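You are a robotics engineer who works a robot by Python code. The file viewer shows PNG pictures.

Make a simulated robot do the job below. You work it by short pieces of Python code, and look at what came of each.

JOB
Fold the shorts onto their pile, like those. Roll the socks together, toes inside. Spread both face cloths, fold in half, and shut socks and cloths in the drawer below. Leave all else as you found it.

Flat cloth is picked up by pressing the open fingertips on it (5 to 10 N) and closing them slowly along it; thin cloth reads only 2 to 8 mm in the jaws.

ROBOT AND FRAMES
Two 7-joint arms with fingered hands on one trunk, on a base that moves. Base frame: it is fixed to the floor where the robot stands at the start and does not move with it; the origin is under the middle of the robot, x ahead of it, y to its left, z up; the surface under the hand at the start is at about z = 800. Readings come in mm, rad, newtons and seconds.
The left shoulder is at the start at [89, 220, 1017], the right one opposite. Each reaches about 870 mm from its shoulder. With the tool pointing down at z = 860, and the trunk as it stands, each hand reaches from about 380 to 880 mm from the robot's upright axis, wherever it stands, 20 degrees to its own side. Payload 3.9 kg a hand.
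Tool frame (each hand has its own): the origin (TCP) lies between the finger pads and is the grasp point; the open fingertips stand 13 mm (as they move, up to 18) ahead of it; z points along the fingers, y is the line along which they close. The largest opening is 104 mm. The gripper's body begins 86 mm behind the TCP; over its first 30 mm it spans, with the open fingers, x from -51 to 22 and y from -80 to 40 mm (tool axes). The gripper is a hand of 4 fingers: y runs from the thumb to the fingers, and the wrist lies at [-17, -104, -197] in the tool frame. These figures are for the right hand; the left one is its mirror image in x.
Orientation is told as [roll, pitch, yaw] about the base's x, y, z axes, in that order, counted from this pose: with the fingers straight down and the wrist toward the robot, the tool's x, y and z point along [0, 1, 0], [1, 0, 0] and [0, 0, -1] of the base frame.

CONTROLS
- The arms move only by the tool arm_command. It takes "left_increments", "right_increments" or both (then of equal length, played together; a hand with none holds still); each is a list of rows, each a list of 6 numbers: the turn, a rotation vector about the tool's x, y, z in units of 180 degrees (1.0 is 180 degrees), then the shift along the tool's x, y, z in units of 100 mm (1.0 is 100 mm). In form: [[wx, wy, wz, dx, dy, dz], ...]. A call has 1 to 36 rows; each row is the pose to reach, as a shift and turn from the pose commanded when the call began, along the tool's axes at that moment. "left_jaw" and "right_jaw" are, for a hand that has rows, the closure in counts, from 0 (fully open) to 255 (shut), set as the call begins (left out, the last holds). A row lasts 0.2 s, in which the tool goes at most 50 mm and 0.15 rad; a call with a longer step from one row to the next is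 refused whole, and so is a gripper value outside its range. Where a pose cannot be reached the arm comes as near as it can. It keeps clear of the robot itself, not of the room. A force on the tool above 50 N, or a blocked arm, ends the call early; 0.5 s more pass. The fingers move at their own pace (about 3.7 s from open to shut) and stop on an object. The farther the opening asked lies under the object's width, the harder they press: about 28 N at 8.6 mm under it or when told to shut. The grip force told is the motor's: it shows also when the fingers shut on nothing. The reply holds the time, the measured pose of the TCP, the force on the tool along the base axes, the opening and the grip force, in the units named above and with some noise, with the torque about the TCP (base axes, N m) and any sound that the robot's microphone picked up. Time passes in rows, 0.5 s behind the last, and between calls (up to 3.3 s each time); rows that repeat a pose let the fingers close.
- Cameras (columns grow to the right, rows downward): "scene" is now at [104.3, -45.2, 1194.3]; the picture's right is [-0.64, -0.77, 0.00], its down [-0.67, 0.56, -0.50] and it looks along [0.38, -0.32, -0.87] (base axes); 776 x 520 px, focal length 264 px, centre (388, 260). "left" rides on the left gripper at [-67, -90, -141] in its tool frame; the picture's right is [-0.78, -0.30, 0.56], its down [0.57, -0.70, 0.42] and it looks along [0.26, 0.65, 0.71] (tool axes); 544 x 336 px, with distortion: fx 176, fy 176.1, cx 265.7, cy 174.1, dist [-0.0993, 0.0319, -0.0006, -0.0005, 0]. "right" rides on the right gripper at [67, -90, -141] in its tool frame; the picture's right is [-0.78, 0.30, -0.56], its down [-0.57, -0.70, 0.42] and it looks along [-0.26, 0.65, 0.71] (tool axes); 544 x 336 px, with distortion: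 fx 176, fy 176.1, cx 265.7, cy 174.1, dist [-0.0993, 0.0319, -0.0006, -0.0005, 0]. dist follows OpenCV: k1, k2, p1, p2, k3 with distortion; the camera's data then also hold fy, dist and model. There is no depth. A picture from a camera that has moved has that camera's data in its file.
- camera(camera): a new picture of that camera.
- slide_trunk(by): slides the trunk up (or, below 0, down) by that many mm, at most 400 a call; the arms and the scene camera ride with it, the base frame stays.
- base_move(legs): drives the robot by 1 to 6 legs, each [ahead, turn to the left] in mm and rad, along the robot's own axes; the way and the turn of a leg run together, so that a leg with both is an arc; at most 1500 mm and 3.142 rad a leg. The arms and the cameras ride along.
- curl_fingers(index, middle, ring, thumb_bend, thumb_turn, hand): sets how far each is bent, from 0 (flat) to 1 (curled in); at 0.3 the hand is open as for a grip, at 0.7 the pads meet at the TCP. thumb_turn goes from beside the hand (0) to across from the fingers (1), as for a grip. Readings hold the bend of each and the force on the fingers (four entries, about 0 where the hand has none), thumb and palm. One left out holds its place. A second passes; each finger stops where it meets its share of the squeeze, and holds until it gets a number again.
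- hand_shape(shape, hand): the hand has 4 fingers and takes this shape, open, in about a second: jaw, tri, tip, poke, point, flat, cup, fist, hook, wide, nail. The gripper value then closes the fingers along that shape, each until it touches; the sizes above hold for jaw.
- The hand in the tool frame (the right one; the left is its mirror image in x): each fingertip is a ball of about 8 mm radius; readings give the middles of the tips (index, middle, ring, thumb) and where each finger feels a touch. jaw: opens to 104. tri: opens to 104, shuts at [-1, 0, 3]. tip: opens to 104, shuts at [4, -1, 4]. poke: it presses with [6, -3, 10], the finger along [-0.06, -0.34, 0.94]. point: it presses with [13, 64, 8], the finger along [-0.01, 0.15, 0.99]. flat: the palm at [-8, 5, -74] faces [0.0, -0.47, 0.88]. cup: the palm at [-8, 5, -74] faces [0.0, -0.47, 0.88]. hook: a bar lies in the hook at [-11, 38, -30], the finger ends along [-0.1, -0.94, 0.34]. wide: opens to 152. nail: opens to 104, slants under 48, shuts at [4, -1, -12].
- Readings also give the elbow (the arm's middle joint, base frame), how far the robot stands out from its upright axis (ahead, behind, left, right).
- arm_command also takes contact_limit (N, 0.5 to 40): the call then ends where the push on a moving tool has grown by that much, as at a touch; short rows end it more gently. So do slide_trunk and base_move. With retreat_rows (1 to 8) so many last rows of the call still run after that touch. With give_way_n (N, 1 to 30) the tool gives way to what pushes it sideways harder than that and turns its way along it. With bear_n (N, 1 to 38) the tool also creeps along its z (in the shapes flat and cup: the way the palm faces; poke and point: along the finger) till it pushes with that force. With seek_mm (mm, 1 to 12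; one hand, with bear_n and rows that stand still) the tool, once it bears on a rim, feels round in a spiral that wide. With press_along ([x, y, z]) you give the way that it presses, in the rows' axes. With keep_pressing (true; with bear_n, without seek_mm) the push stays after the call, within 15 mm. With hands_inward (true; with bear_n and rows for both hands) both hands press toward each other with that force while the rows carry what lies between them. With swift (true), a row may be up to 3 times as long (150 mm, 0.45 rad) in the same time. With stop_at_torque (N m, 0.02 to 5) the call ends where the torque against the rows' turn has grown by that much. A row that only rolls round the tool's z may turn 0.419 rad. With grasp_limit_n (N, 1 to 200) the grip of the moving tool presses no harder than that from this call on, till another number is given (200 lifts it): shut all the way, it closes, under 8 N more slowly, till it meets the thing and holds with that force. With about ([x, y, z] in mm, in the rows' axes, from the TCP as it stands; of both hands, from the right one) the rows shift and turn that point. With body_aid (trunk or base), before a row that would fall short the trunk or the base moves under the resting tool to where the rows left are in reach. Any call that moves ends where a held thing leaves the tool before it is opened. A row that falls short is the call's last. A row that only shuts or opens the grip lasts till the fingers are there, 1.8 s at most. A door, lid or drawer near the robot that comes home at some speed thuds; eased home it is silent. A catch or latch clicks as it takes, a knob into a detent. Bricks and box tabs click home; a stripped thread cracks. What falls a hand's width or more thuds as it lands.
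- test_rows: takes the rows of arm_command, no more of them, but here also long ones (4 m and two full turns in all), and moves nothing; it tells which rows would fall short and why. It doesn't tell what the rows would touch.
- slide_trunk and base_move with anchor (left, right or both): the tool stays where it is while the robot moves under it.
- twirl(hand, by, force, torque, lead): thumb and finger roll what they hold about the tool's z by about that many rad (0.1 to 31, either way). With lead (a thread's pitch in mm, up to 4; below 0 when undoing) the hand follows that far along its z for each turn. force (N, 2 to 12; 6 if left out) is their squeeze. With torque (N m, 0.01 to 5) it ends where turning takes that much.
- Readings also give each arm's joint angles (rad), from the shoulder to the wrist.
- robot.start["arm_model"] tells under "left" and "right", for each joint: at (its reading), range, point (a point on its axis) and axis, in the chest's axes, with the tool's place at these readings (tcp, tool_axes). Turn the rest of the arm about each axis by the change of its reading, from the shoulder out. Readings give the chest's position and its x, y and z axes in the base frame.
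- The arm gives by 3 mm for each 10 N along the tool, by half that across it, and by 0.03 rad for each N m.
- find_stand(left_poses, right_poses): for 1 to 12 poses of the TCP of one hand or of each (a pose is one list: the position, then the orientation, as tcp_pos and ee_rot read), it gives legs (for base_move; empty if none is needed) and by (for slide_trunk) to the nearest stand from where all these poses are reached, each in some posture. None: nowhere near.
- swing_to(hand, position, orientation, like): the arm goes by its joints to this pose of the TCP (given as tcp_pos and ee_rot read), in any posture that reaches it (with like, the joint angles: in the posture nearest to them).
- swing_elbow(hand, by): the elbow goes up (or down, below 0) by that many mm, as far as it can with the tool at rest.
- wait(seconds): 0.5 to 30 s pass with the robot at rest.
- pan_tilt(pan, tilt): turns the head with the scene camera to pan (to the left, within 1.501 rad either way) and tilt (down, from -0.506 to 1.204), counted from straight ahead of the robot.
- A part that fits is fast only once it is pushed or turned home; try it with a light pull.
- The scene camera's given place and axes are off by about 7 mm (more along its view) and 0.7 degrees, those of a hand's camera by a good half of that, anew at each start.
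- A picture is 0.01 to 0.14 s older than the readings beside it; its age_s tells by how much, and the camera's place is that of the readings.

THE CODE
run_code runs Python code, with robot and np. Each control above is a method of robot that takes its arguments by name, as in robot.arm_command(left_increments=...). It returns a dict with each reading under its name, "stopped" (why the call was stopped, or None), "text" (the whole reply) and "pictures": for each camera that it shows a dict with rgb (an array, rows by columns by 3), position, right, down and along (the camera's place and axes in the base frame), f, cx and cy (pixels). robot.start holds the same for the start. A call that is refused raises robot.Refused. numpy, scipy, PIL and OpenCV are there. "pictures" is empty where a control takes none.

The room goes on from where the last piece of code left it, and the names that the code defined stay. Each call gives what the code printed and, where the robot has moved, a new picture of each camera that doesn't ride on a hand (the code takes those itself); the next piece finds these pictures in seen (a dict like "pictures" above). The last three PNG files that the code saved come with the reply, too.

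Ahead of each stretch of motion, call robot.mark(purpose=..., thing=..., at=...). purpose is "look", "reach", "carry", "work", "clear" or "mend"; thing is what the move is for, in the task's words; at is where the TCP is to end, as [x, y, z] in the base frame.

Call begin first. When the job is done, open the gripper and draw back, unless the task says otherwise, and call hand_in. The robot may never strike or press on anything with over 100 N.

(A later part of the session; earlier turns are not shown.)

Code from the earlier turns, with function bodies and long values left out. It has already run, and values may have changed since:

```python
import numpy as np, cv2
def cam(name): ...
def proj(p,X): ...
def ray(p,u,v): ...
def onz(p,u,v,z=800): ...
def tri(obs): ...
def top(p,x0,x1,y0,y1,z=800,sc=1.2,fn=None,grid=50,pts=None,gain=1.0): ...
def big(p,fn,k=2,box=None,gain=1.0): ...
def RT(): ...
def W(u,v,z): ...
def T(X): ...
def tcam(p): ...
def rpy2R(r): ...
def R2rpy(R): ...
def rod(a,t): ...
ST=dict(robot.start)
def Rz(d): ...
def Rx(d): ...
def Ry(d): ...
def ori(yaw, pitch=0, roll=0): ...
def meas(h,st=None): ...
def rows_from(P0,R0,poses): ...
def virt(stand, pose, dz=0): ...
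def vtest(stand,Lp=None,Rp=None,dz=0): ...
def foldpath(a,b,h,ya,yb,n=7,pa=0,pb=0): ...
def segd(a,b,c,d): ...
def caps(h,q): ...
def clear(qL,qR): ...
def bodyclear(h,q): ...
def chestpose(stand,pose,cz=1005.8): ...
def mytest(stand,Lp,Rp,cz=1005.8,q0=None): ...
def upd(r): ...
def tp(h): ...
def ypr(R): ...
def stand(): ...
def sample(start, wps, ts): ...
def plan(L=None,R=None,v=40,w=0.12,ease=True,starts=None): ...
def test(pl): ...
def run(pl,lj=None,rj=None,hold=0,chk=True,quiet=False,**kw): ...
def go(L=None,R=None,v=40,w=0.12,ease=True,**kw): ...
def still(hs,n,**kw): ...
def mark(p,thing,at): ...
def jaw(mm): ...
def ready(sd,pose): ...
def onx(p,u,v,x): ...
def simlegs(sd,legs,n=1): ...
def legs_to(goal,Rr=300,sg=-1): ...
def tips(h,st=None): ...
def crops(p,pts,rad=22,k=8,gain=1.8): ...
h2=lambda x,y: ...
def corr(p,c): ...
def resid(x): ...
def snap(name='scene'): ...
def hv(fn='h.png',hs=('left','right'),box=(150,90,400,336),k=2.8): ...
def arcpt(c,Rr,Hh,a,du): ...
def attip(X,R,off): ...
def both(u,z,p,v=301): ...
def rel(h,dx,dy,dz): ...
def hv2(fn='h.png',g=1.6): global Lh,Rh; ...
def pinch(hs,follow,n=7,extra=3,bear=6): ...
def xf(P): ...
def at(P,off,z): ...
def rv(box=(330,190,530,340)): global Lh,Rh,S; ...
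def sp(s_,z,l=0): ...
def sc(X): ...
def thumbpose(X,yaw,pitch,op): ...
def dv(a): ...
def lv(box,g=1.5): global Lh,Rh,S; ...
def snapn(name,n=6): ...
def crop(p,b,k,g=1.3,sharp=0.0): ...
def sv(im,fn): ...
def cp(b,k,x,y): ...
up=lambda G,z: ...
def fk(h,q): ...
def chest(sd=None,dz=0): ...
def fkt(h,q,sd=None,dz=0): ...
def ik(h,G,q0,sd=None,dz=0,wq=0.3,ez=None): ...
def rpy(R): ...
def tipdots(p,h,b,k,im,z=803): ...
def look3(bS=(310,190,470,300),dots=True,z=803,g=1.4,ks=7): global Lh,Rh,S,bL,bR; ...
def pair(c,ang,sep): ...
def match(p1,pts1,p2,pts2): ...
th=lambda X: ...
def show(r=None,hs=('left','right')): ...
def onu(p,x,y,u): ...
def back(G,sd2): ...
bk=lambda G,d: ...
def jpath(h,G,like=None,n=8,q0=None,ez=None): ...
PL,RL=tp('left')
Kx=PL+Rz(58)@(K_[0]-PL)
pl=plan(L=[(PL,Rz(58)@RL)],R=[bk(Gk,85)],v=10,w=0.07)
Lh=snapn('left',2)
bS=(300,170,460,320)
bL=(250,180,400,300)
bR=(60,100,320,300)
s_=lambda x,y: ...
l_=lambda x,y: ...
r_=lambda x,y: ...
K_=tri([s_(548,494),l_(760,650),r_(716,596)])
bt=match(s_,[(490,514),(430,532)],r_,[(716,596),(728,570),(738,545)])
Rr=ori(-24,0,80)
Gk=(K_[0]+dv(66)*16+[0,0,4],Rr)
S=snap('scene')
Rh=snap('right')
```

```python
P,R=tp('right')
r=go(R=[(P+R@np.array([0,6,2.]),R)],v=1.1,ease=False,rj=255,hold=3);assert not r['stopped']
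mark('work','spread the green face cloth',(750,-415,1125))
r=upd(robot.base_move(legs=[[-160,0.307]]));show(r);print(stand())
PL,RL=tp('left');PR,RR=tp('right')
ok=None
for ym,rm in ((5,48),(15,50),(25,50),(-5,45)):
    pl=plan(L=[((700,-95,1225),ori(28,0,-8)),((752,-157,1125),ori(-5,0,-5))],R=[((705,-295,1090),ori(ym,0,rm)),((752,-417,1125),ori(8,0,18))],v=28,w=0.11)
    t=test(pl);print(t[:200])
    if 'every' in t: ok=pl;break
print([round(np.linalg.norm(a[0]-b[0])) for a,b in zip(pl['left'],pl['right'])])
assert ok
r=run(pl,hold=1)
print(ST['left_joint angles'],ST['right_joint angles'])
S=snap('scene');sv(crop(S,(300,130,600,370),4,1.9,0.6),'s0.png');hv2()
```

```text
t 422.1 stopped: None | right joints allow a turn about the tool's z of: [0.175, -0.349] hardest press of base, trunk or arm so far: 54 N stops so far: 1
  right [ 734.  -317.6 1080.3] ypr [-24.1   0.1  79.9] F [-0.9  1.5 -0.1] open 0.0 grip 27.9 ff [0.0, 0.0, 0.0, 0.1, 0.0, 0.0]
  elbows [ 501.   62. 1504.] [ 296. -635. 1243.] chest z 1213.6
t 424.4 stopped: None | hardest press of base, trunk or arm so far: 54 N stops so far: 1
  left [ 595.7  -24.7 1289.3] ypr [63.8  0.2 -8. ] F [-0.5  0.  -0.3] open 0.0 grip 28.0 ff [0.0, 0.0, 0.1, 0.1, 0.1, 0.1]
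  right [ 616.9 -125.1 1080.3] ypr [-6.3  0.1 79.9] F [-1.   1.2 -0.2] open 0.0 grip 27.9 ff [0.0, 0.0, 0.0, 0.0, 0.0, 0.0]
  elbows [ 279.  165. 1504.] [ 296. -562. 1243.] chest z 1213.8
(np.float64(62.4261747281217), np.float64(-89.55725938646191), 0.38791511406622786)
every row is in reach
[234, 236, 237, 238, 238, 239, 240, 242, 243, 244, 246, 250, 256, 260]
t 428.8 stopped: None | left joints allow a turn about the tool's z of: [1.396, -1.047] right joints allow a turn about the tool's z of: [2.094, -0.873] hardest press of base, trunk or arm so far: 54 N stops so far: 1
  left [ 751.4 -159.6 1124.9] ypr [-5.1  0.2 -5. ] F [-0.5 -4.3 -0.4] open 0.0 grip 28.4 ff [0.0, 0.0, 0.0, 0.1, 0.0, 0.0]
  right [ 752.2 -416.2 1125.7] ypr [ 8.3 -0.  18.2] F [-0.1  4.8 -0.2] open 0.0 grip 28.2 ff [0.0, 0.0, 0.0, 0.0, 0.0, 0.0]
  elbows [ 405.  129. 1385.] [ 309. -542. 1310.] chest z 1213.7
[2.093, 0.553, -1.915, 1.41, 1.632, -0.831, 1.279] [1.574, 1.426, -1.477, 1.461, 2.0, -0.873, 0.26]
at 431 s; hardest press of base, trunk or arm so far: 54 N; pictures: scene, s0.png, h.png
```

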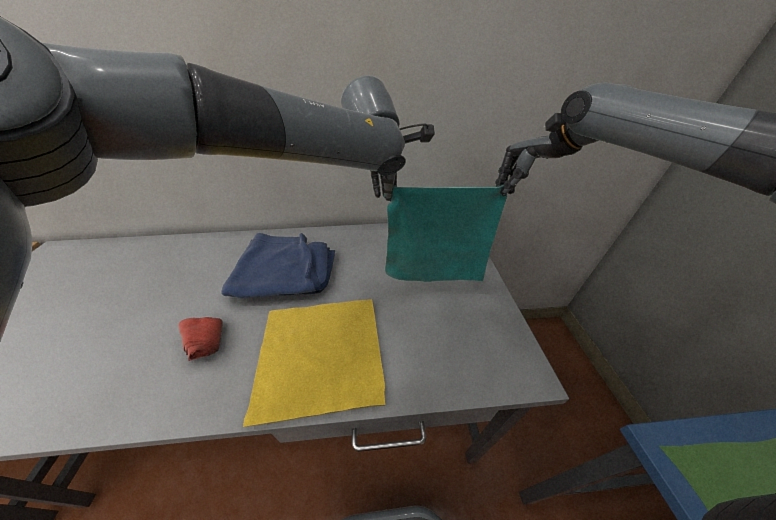

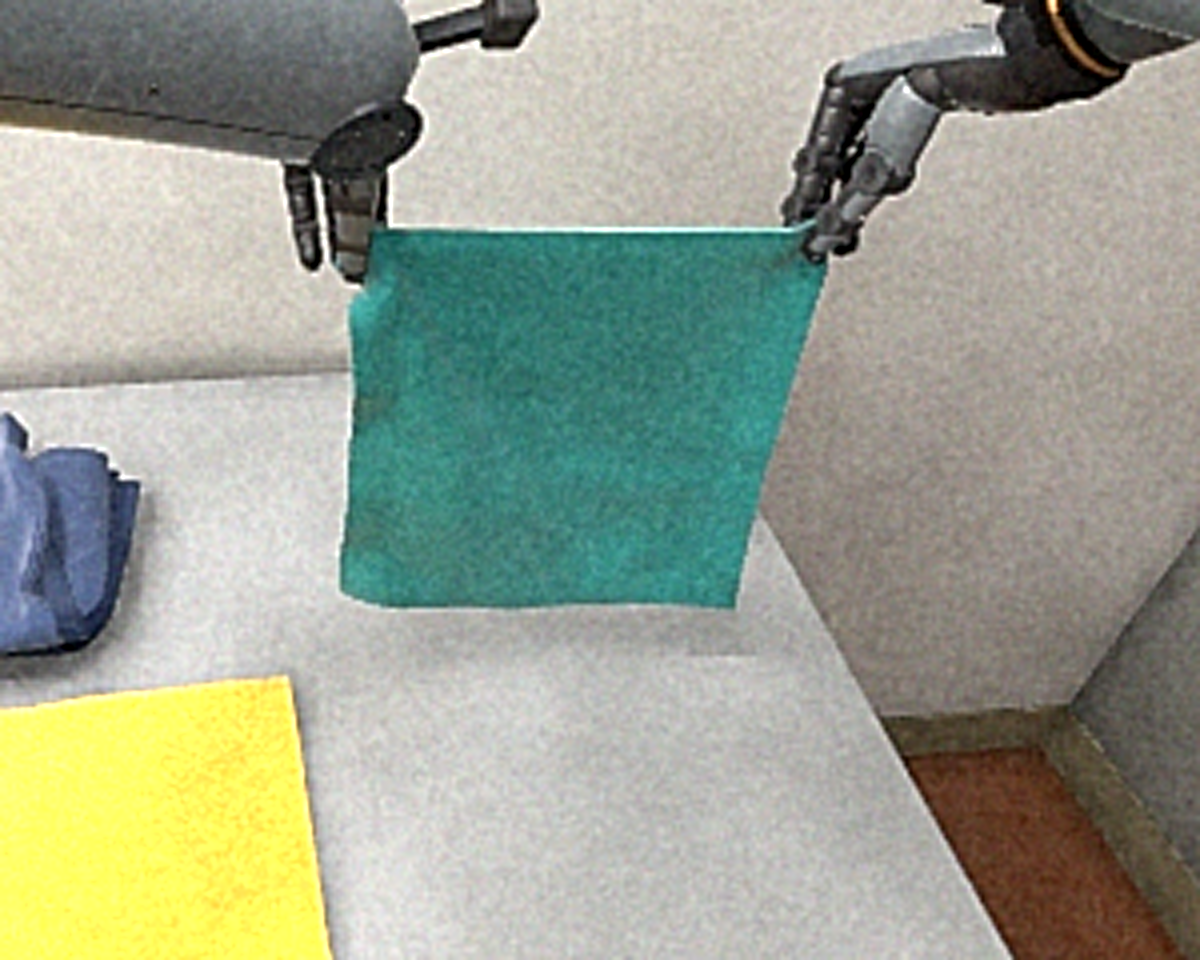

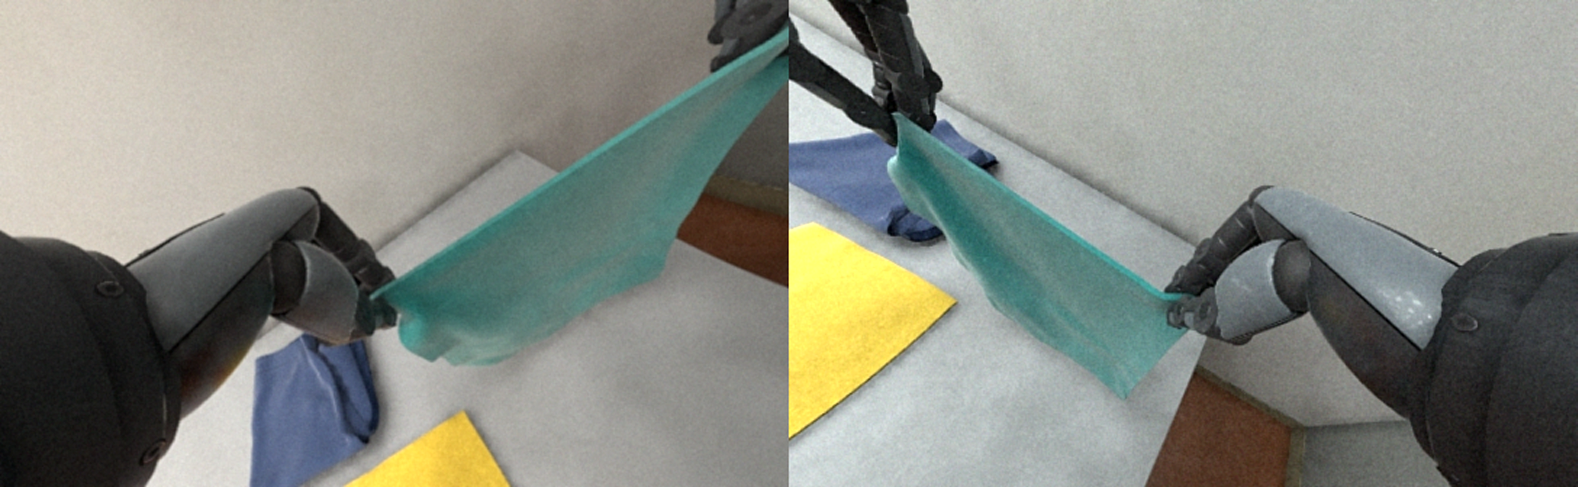

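```python
mark('work','spread the green face cloth',(458,-415,823))
ys=[(745,1088,0.1),(695,1040,0.25),(580,935,0.6),(485,843,0.95),(458,822,1)]
pl=plan(L=[((u,-161,z),ori(-5-10*t,12*t,-5+5*t)) for u,z,t in ys],R=[((u,-416,z),ori(8+10*t,12*t,18-14*t)) for u,z,t in ys],v=28)
r=run(pl)
S=snapn('scene',2);top(S,380,820,-520,80,z=805,sc=2,fn='t.png',gain=1.5);hv2()
```

```text
t 436.3 stopped: None | left joints allow a turn about the tool's z of: [4.887, -1.222] right joints allow a turn about the tool's z of: [2.443, -5.236] hardest press of base, trunk or arm so far: 54 N stops so far: 1
  left [ 456.8 -160.9  823.2] ypr [-14.7  11.7  -0.3] F [-0.6 -3.4  0.1] open 0.0 grip 28.2 ff [0.0, 0.0, 0.1, 0.1, 0.0, 0.0]
  right [ 457.4 -416.6  821.1] ypr [17.5 11.9  3.9] F [0.5 3.5 0.9] open 0.0 grip 28.1 ff [0.0, 0.0, 0.0, 0.0, 0.1, 0.1]
  elbows [ 444.  133. 1215.] [  66. -593. 1182.] chest z 1219.0
at 436 s; hardest press of base, trunk or arm so far: 54 N; pictures: scene, t.png, h.png
```

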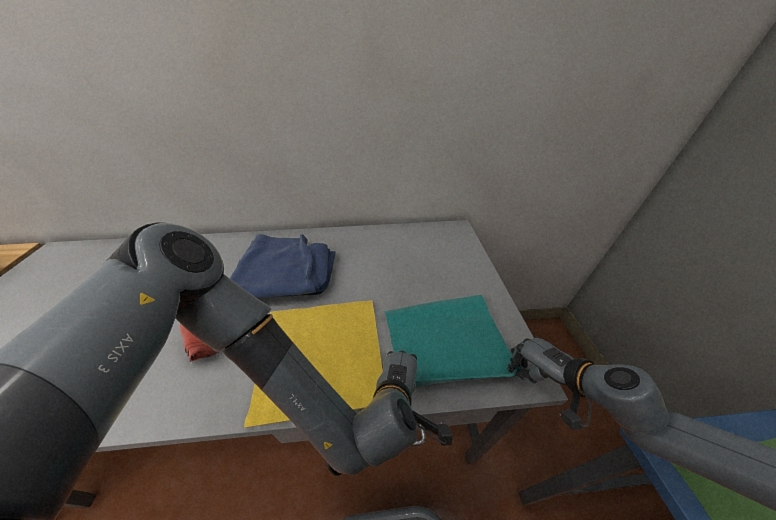

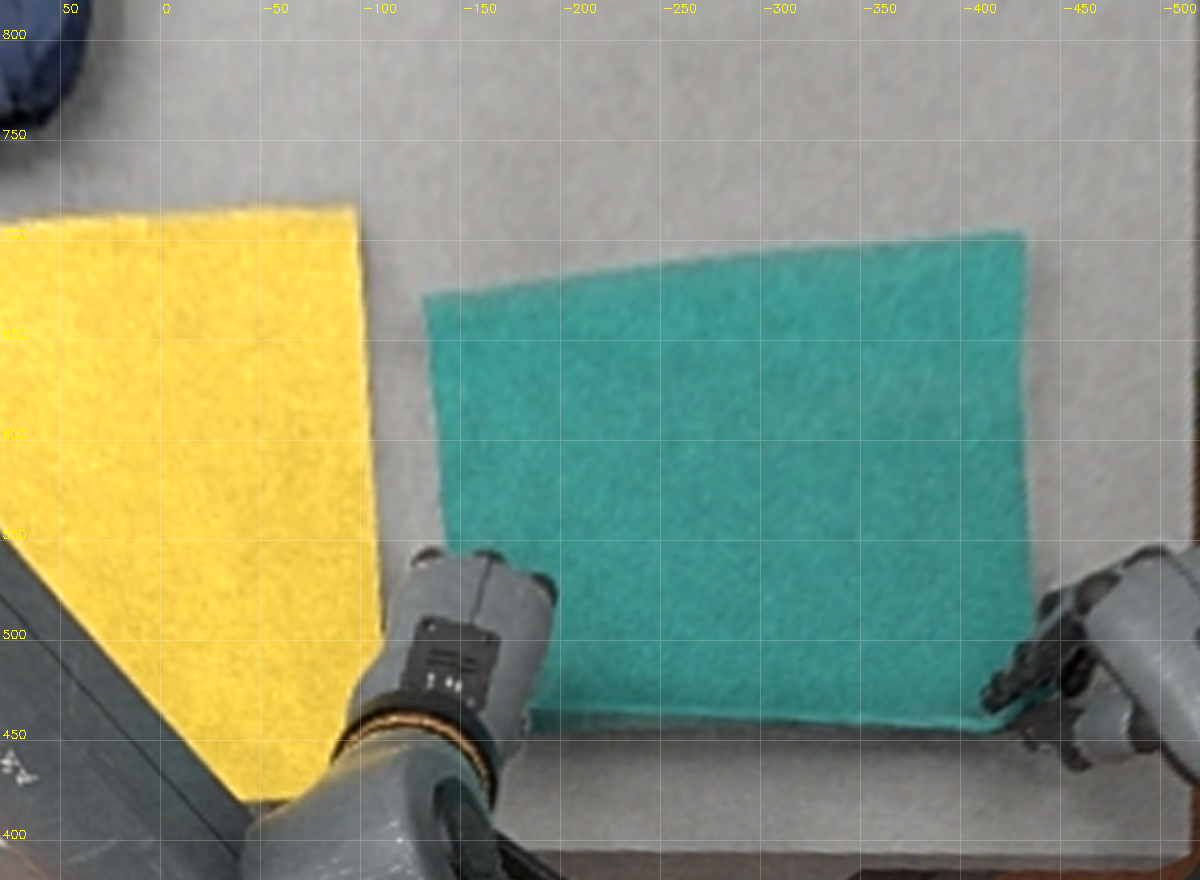

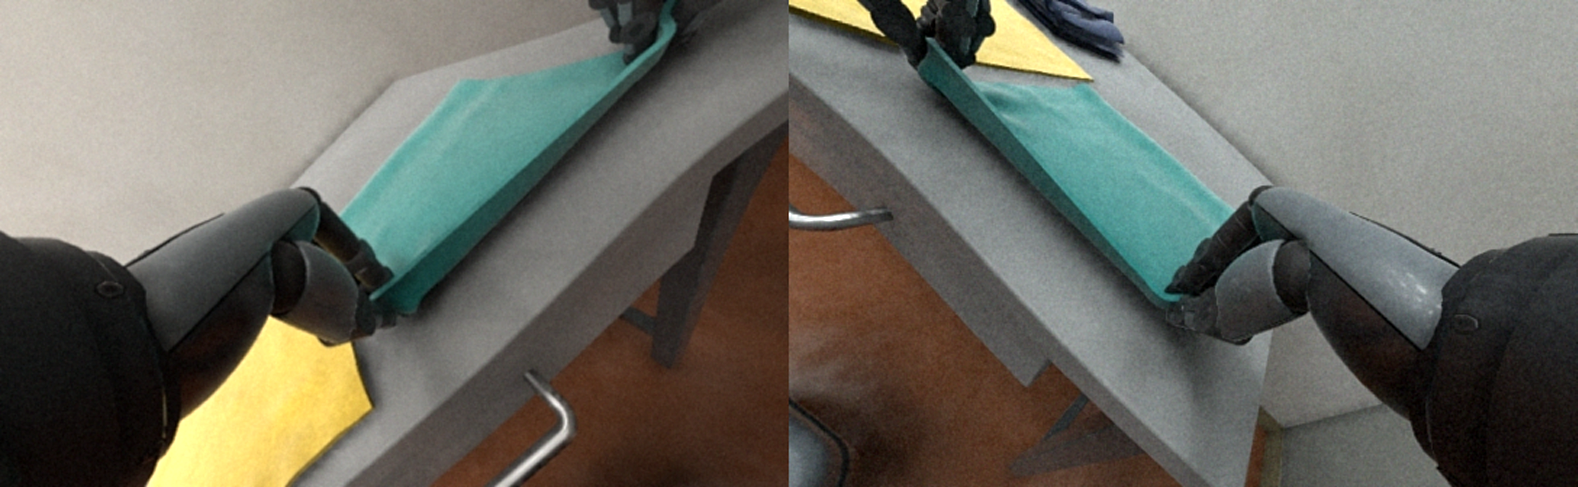

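```python
S=snapn('scene',6);Lh=snapn('left',6);Rh=snapn('right',6)
sv(crop(S,(365,280,525,400),7,1.9,0.7),'s0.png');sv(crop(Lh,(220,20,440,220),5,1.6,0.7),'l.png');sv(crop(Rh,(80,10,320,220),5,1.7,0.7),'r.png')
```

```text
at 436 s; hardest press of base, trunk or arm so far: 54 N; pictures: s0.png, l.png, r.png
```

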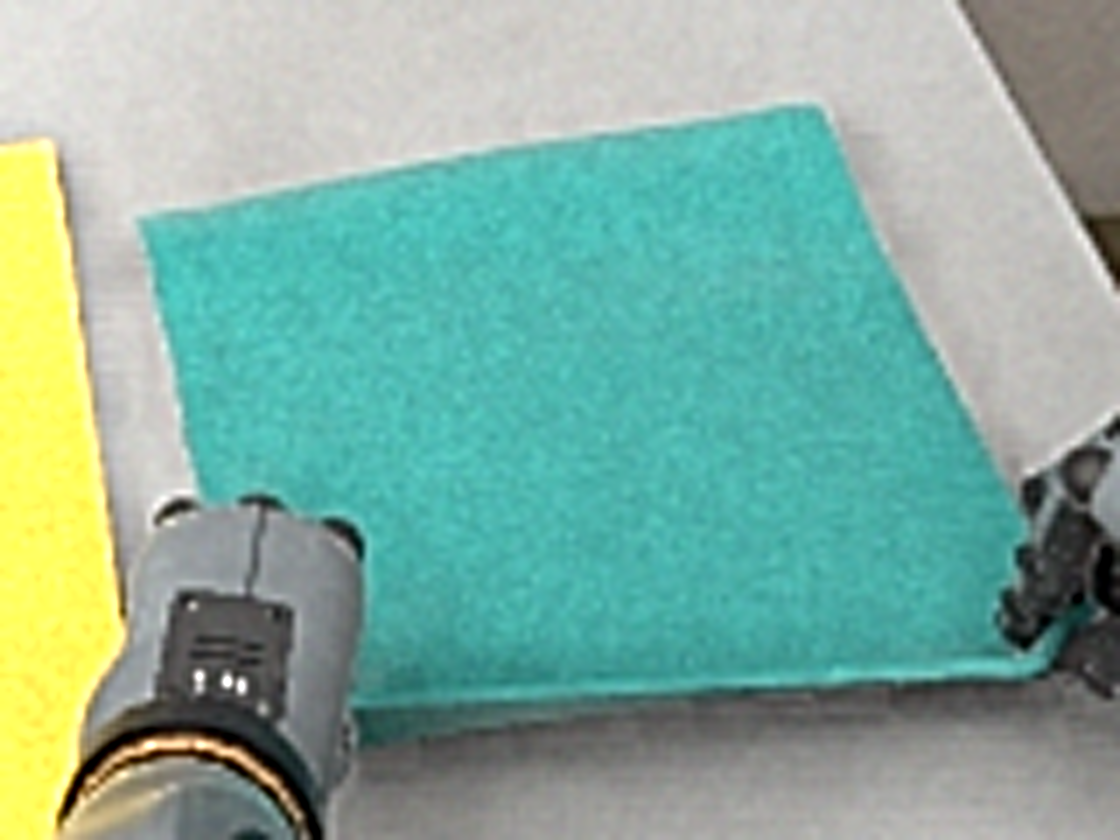

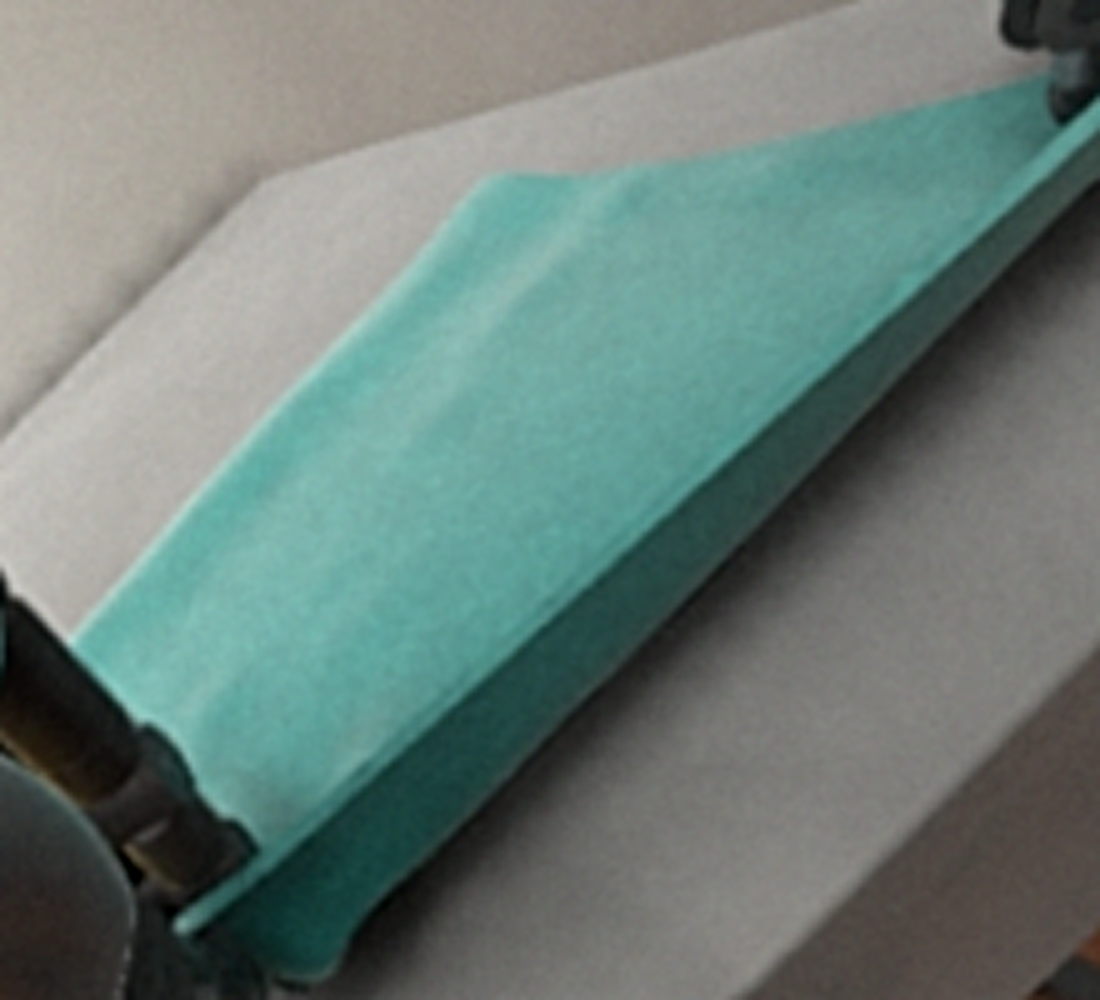

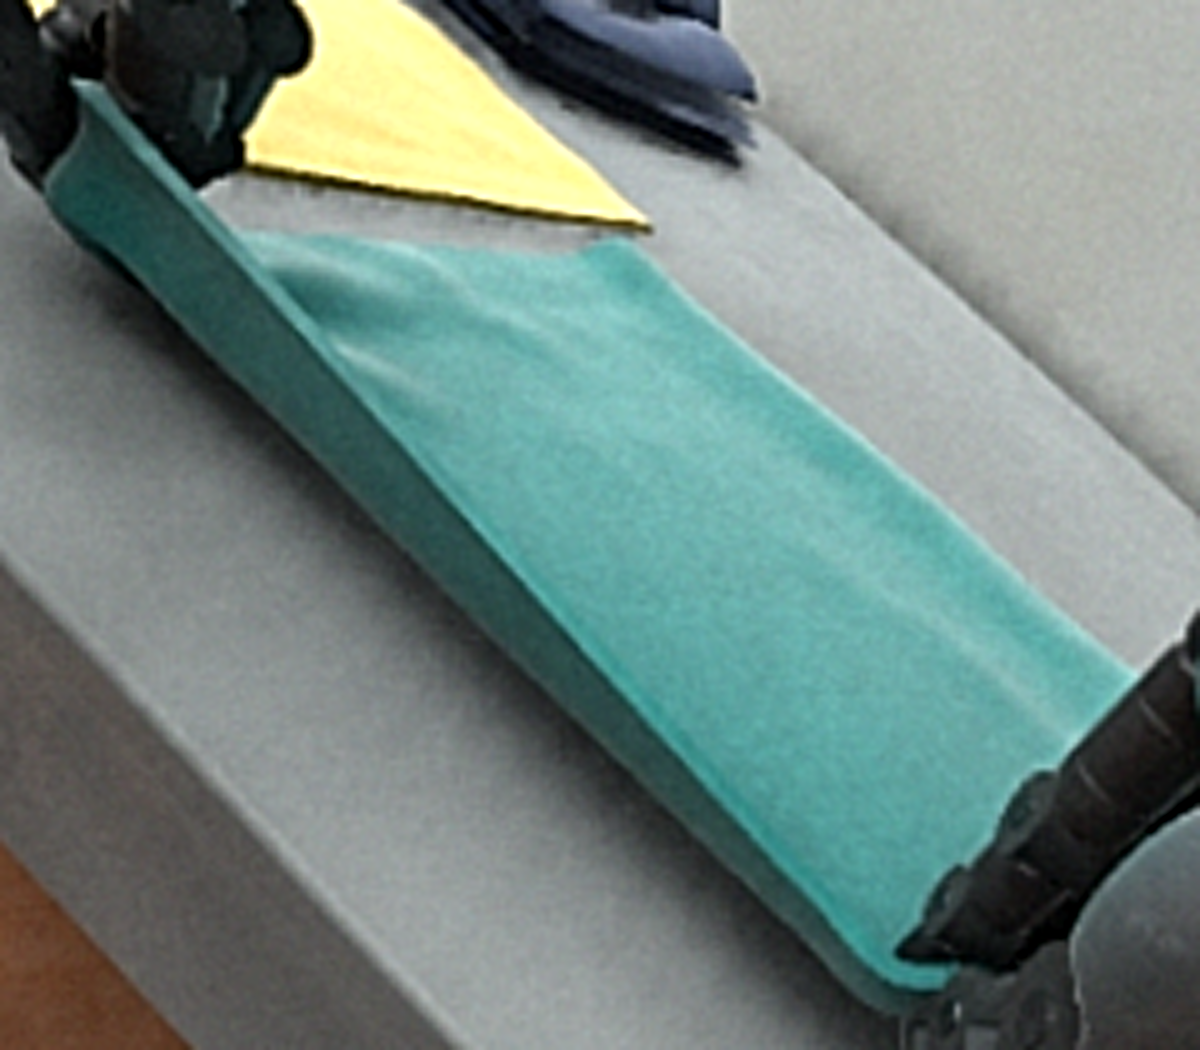

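```python
mark('mend','green face cloth',(845,-416,1125))
ys=[(560,930,0.7),(700,1070,0.4),(790,1125,0.6),(845,1128,1.0)]
pl=plan(L=[((u,-161,z),ori(-12,18*t,-3)) for u,z,t in ys],R=[((u,-416,z),ori(14,18*t,10)) for u,z,t in ys],v=36)
r=run(pl,hold=1)
S=snap('scene');sv(crop(S,(330,130,580,340),4,1.9,0.6),'s0.png');hv2()
```

```text
t 440.4 stopped: None | left joints allow a turn about the tool's z of: [0.349, -0.873] right joints allow a turn about the tool's z of: [0.175, -0.524] hardest press of base, trunk or arm so far: 54 N stops so far: 1
  left [ 844.1 -162.  1130.3] ypr [-12.1  18.   -2.8] F [-0.5 -3.9 -0.6] open 0.0 grip 27.7 ff [0.0, 0.0, 0.0, 0.0, 0.0, 0.0]
  right [ 845.4 -412.1 1127.8] ypr [14.3 17.8  9.9] F [0.1 3.4 0.7] open 0.0 grip 28.1 ff [0.1, 0.0, 0.0, 0.1, 0.0, 0.1]
  elbows [ 426.  120. 1343.] [ 367. -506. 1218.] chest z 1218.9
at 442 s; hardest press of base, trunk or arm so far: 54 N; pictures: scene, s0.png, h.png
```

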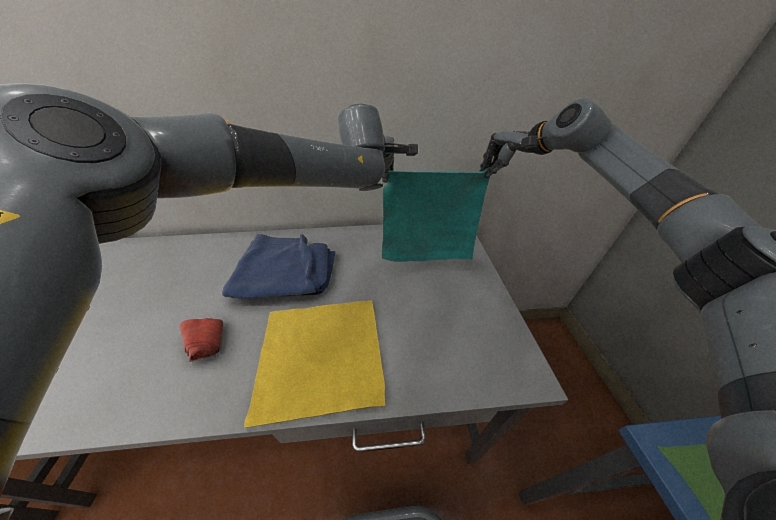

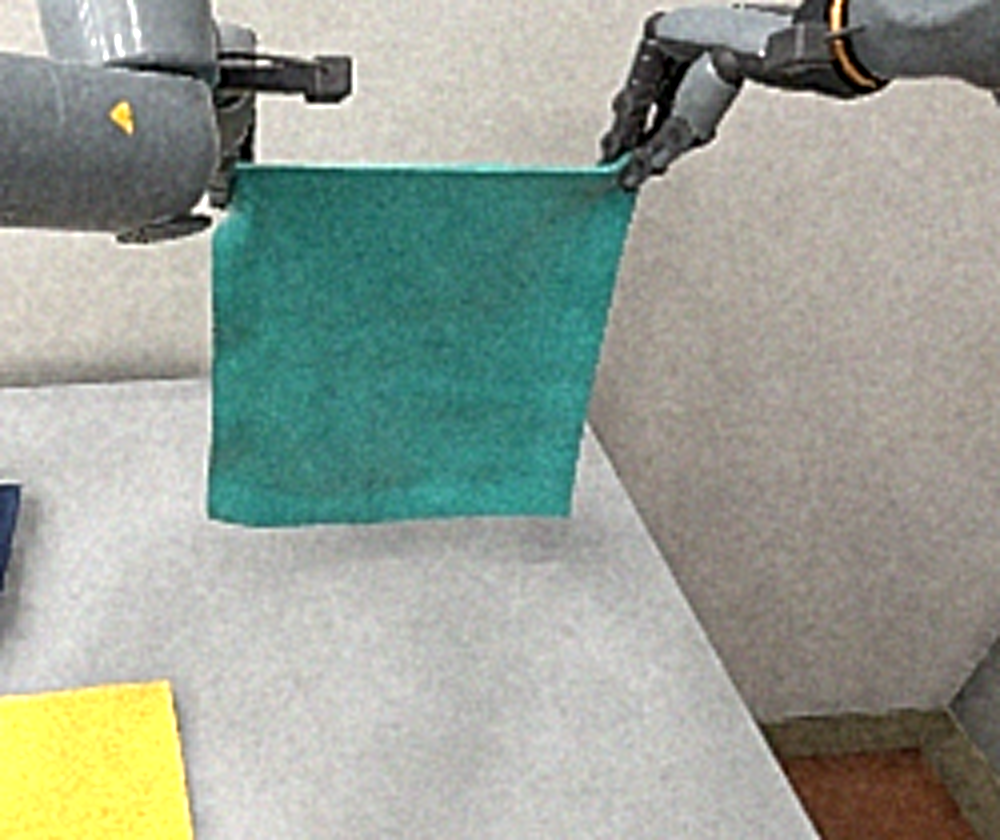

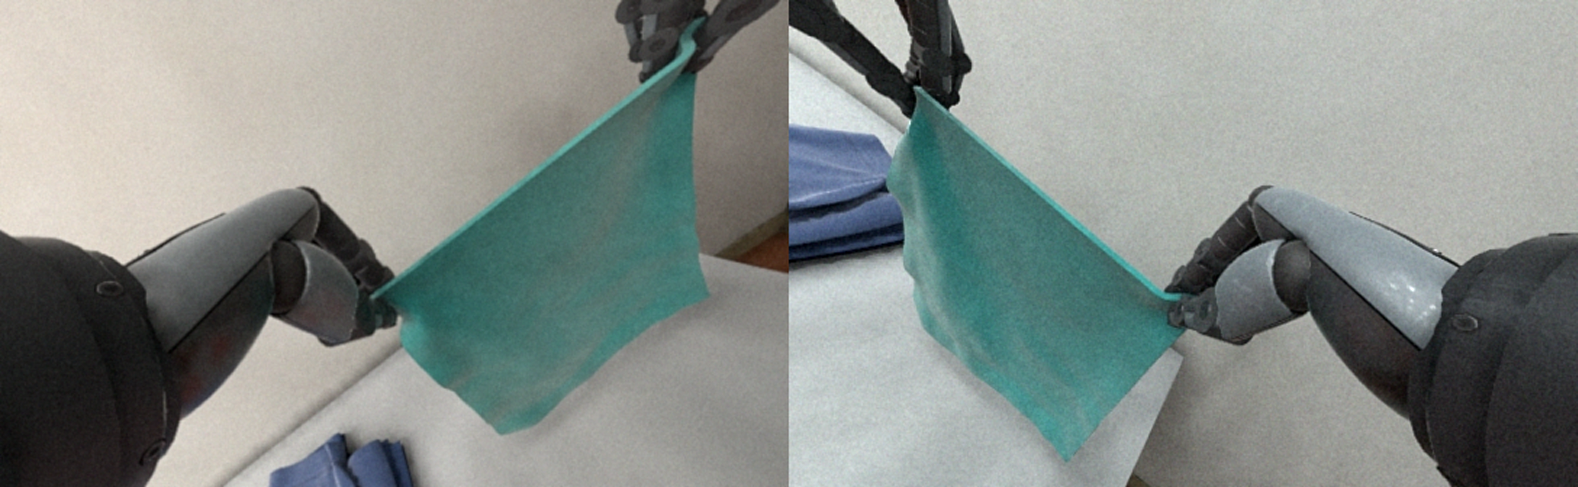

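```python
S=snapn('scene',2);Lh=snapn('left',2);Rh=snapn('right',2)
bS=(370,230,490,275);bL=(300,170,510,315);bR=(70,190,290,330)
sv(crop(S,bS,9,1.9,0.6),'s0.png');sv(crop(Lh,bL,5,1.6,0.6),'l.png');sv(crop(Rh,bR,5,1.7,0.6),'r.png')
```

```text
at 442 s; hardest press of base, trunk or arm so far: 54 N; pictures: s0.png, l.png, r.png
```

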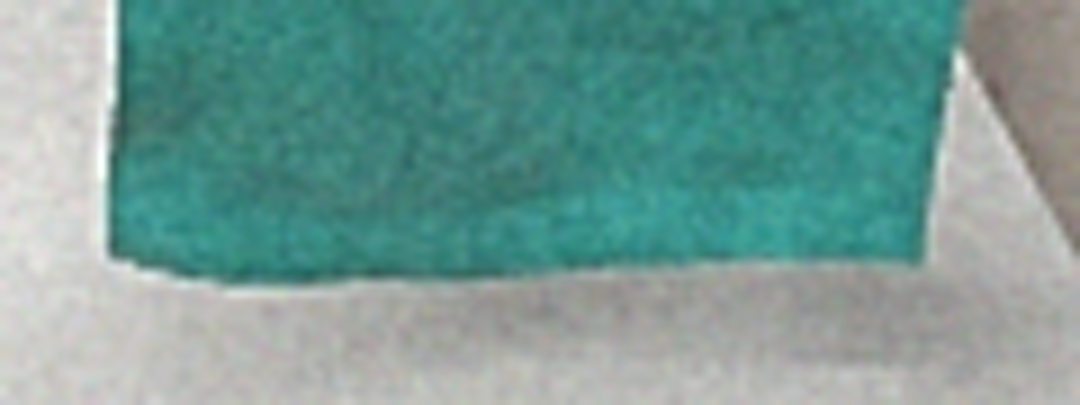

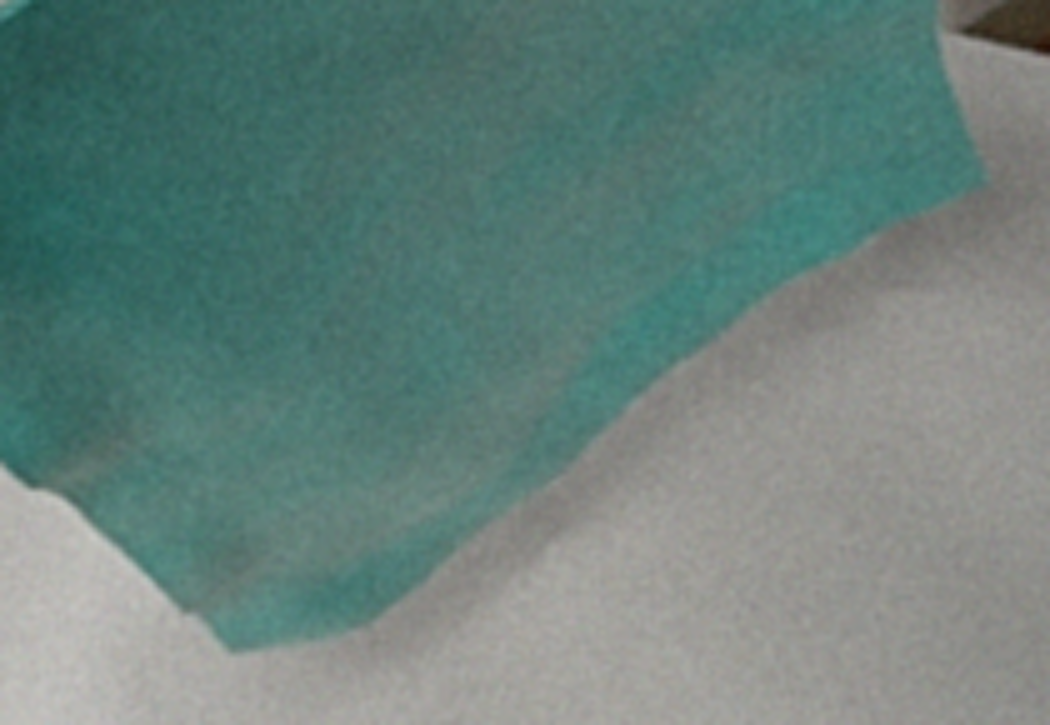

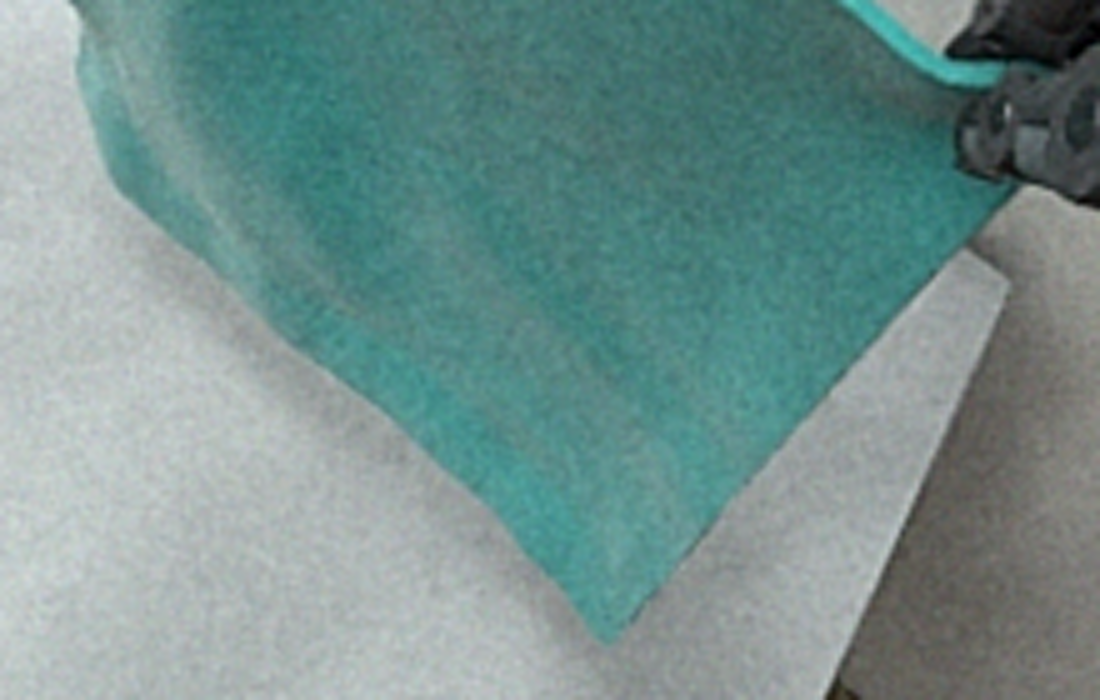

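```python
s_=lambda x,y:(S,*cp(bS,9,x,y));l_=lambda x,y:(Lh,*cp(bL,5,x,y));r_=lambda x,y:(Rh,*cp(bR,5,x,y))
a=tri([s_(110,255),l_(232,652),r_(76,68)]);b=tri([s_(922,265),l_(987,182),r_(610,645)]);print(a,b)
zt=1129-((a[0][2]+b[0][2])/2-803);print(zt);assert 1060<zt<1115
mark('work','spread the green face cloth',(458,-415,823))
ys=[(835,zt+2,1),(785,zt-8,1),(725,zt-24,1),(650,zt-75,.9),(555,912,.8),(482,840,.7),(458,822,.7)]
pl=plan(L=[((u,-161,z),ori(-14,18*t,-3*(u-458)/380)) for u,z,t in ys],R=[((u,-415,z),ori(16,18*t,4+6*(u-458)/380)) for u,z,t in ys],v=24)
r=run(pl)
S=snapn('scene',2);top(S,380,820,-520,80,z=805,sc=2,fn='t.png',gain=1.5);hv2()
```

```text
(array([ 826.2, -140.4,  872.4]), [2.9328474468923798, 4.449052359865359, 1.8611187228657935]) (array([ 807.3, -427.8,  859.2]), [2.1984081468739514, 2.270326754443323, 1.286724085658403])
1066.2028049097473
t 447.8 stopped: None | left joints allow a turn about the tool's z of: [4.712, -1.222] right joints allow a turn about the tool's z of: [2.443, -5.236] hardest press of base, trunk or arm so far: 54 N stops so far: 1
  left [ 461.1 -160.8  820.6] ypr [-14.1  12.9  -0. ] F [-0.7 -4.1  0. ] open 0.0 grip 27.6 ff [0.0, 0.0, 0.0, 0.0, 0.0, 0.0]
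  right [ 459.5 -417.4  820.9] ypr [15.9 12.9  4.1] F [0.4 4.4 1.1] open 0.0 grip 28.3 ff [0.1, 0.0, 0.1, 0.1, 0.0, 0.1]
  elbows [ 441.  147. 1194.] [  63. -592. 1178.] chest z 1219.2
at 448 s; hardest press of base, trunk or arm so far: 54 N; pictures: scene, t.png, h.png
```

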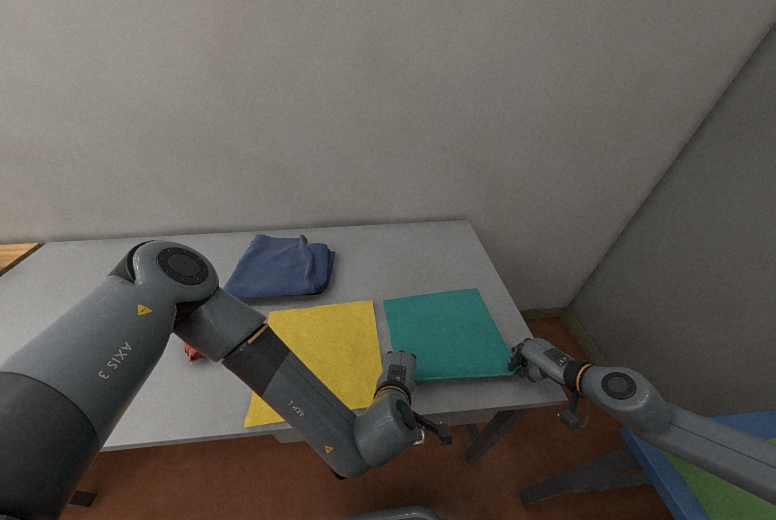

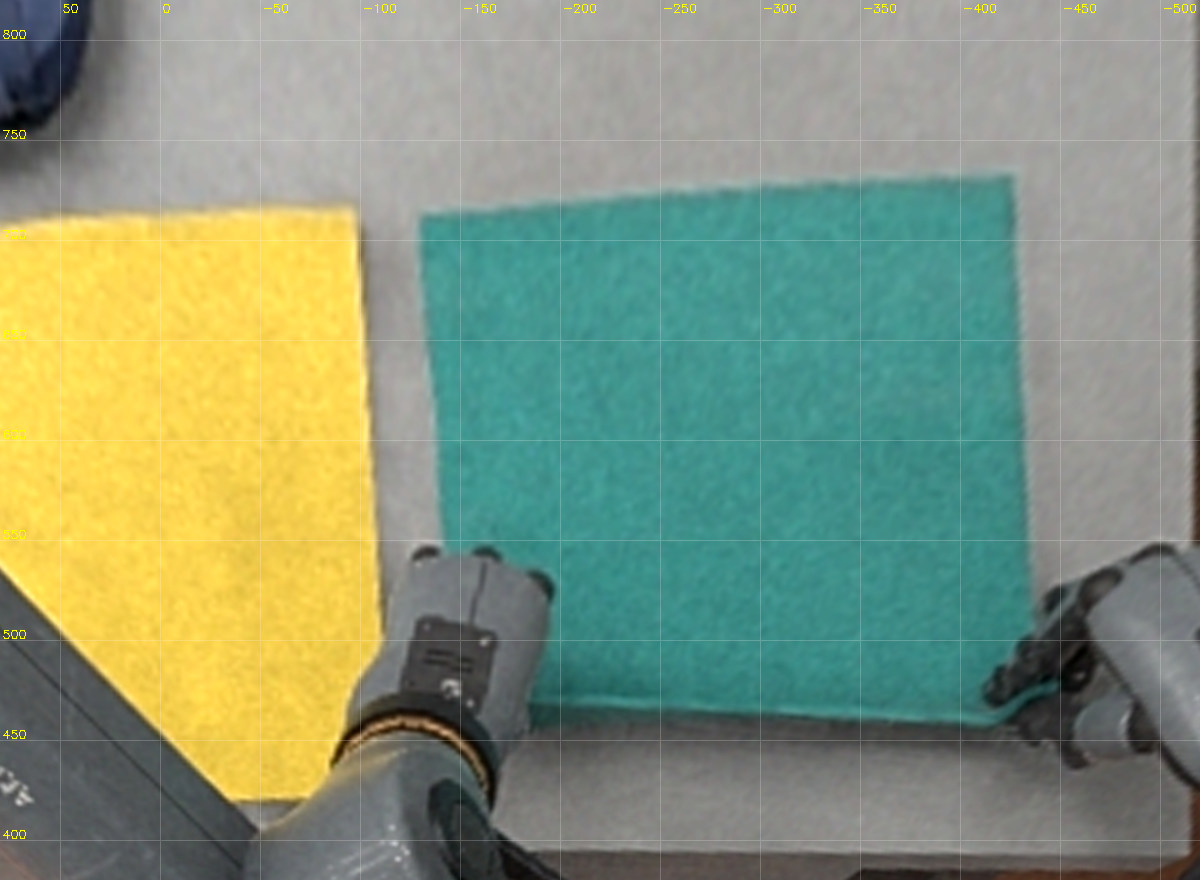

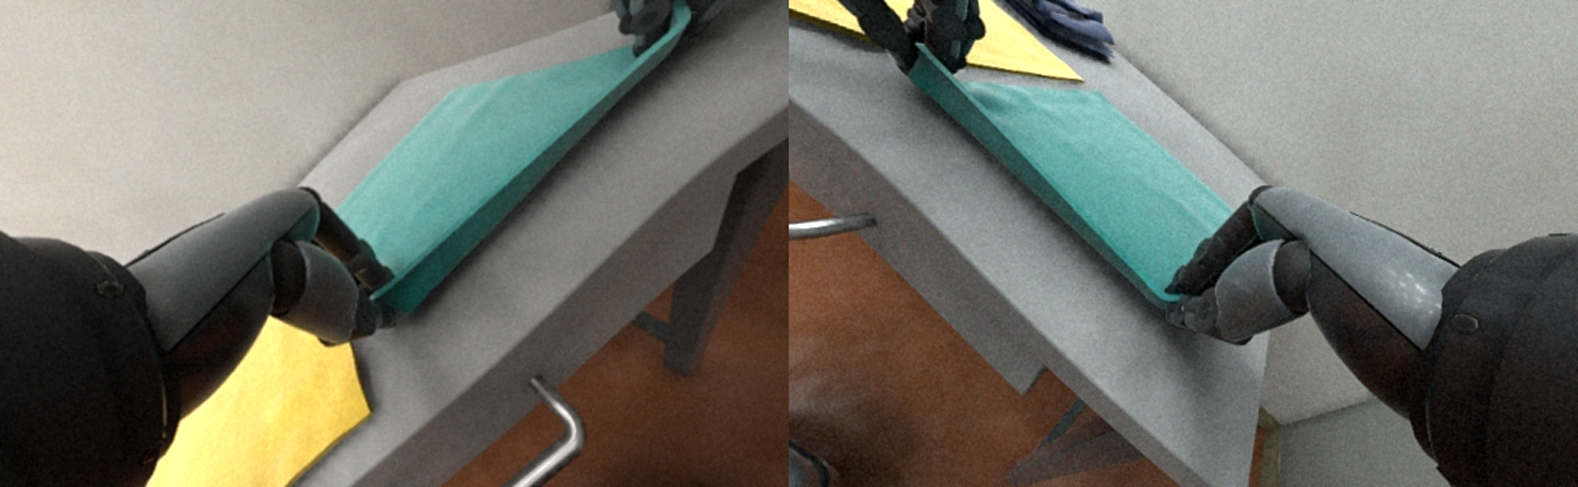

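```python
mark('clear','green face cloth',(470,-415,905))
PL,RL=tp('left');PR,RR=tp('right')
pl={'left':[(PL+[-4.4*i,0,1.8*i],RL) for i in range(1,6)],'right':[(PR+[-4.4*i,0,1.8*i],RR) for i in range(1,6)]}
p2=plan(L=[(PL+[-12,0,50],RL),((490,-150,915),ori(-8,6))],R=[(PR+[-12,0,50],RR),((490,-418,915),ori(8,6))],v=20,starts={h:pl[h][-1] for h in pl})
r=run({h:pl[h]+p2[h] for h in pl},lj=jaw(46),rj=jaw(46))
S=snapn('scene',3);top(S,380,820,-520,80,z=805,sc=2,fn='t.png',gain=1.5);hv2()
```

```text
t 450.9 stopped: None | left joints allow a turn about the tool's z of: [3.84, -1.047] right joints allow a turn about the tool's z of: [1.745, -0.175] hardest press of base, trunk or arm so far: 54 N stops so far: 1
  left [ 487.6 -150.5  914.9] ypr [-8.1  5.7 -0.1] F [-0.2  0.2 -0.5] open 46.1 grip 0.0 ff [0.0, 0.0, 0.0, 0.1, 0.0, 0.0]
  right [ 489.6 -417.7  915.3] ypr [8.3 5.9 0. ] F [ 0.5 -0.2  0.4] open 45.5 grip 0.1 ff [0.1, 0.0, 0.0, 0.0, 0.1, 0.0]
  elbows [ 438.  187. 1263.] [ 110. -595. 1284.] chest z 1219.0
at 451 s; hardest press of base, trunk or arm so far: 54 N; pictures: scene, t.png, h.png
```

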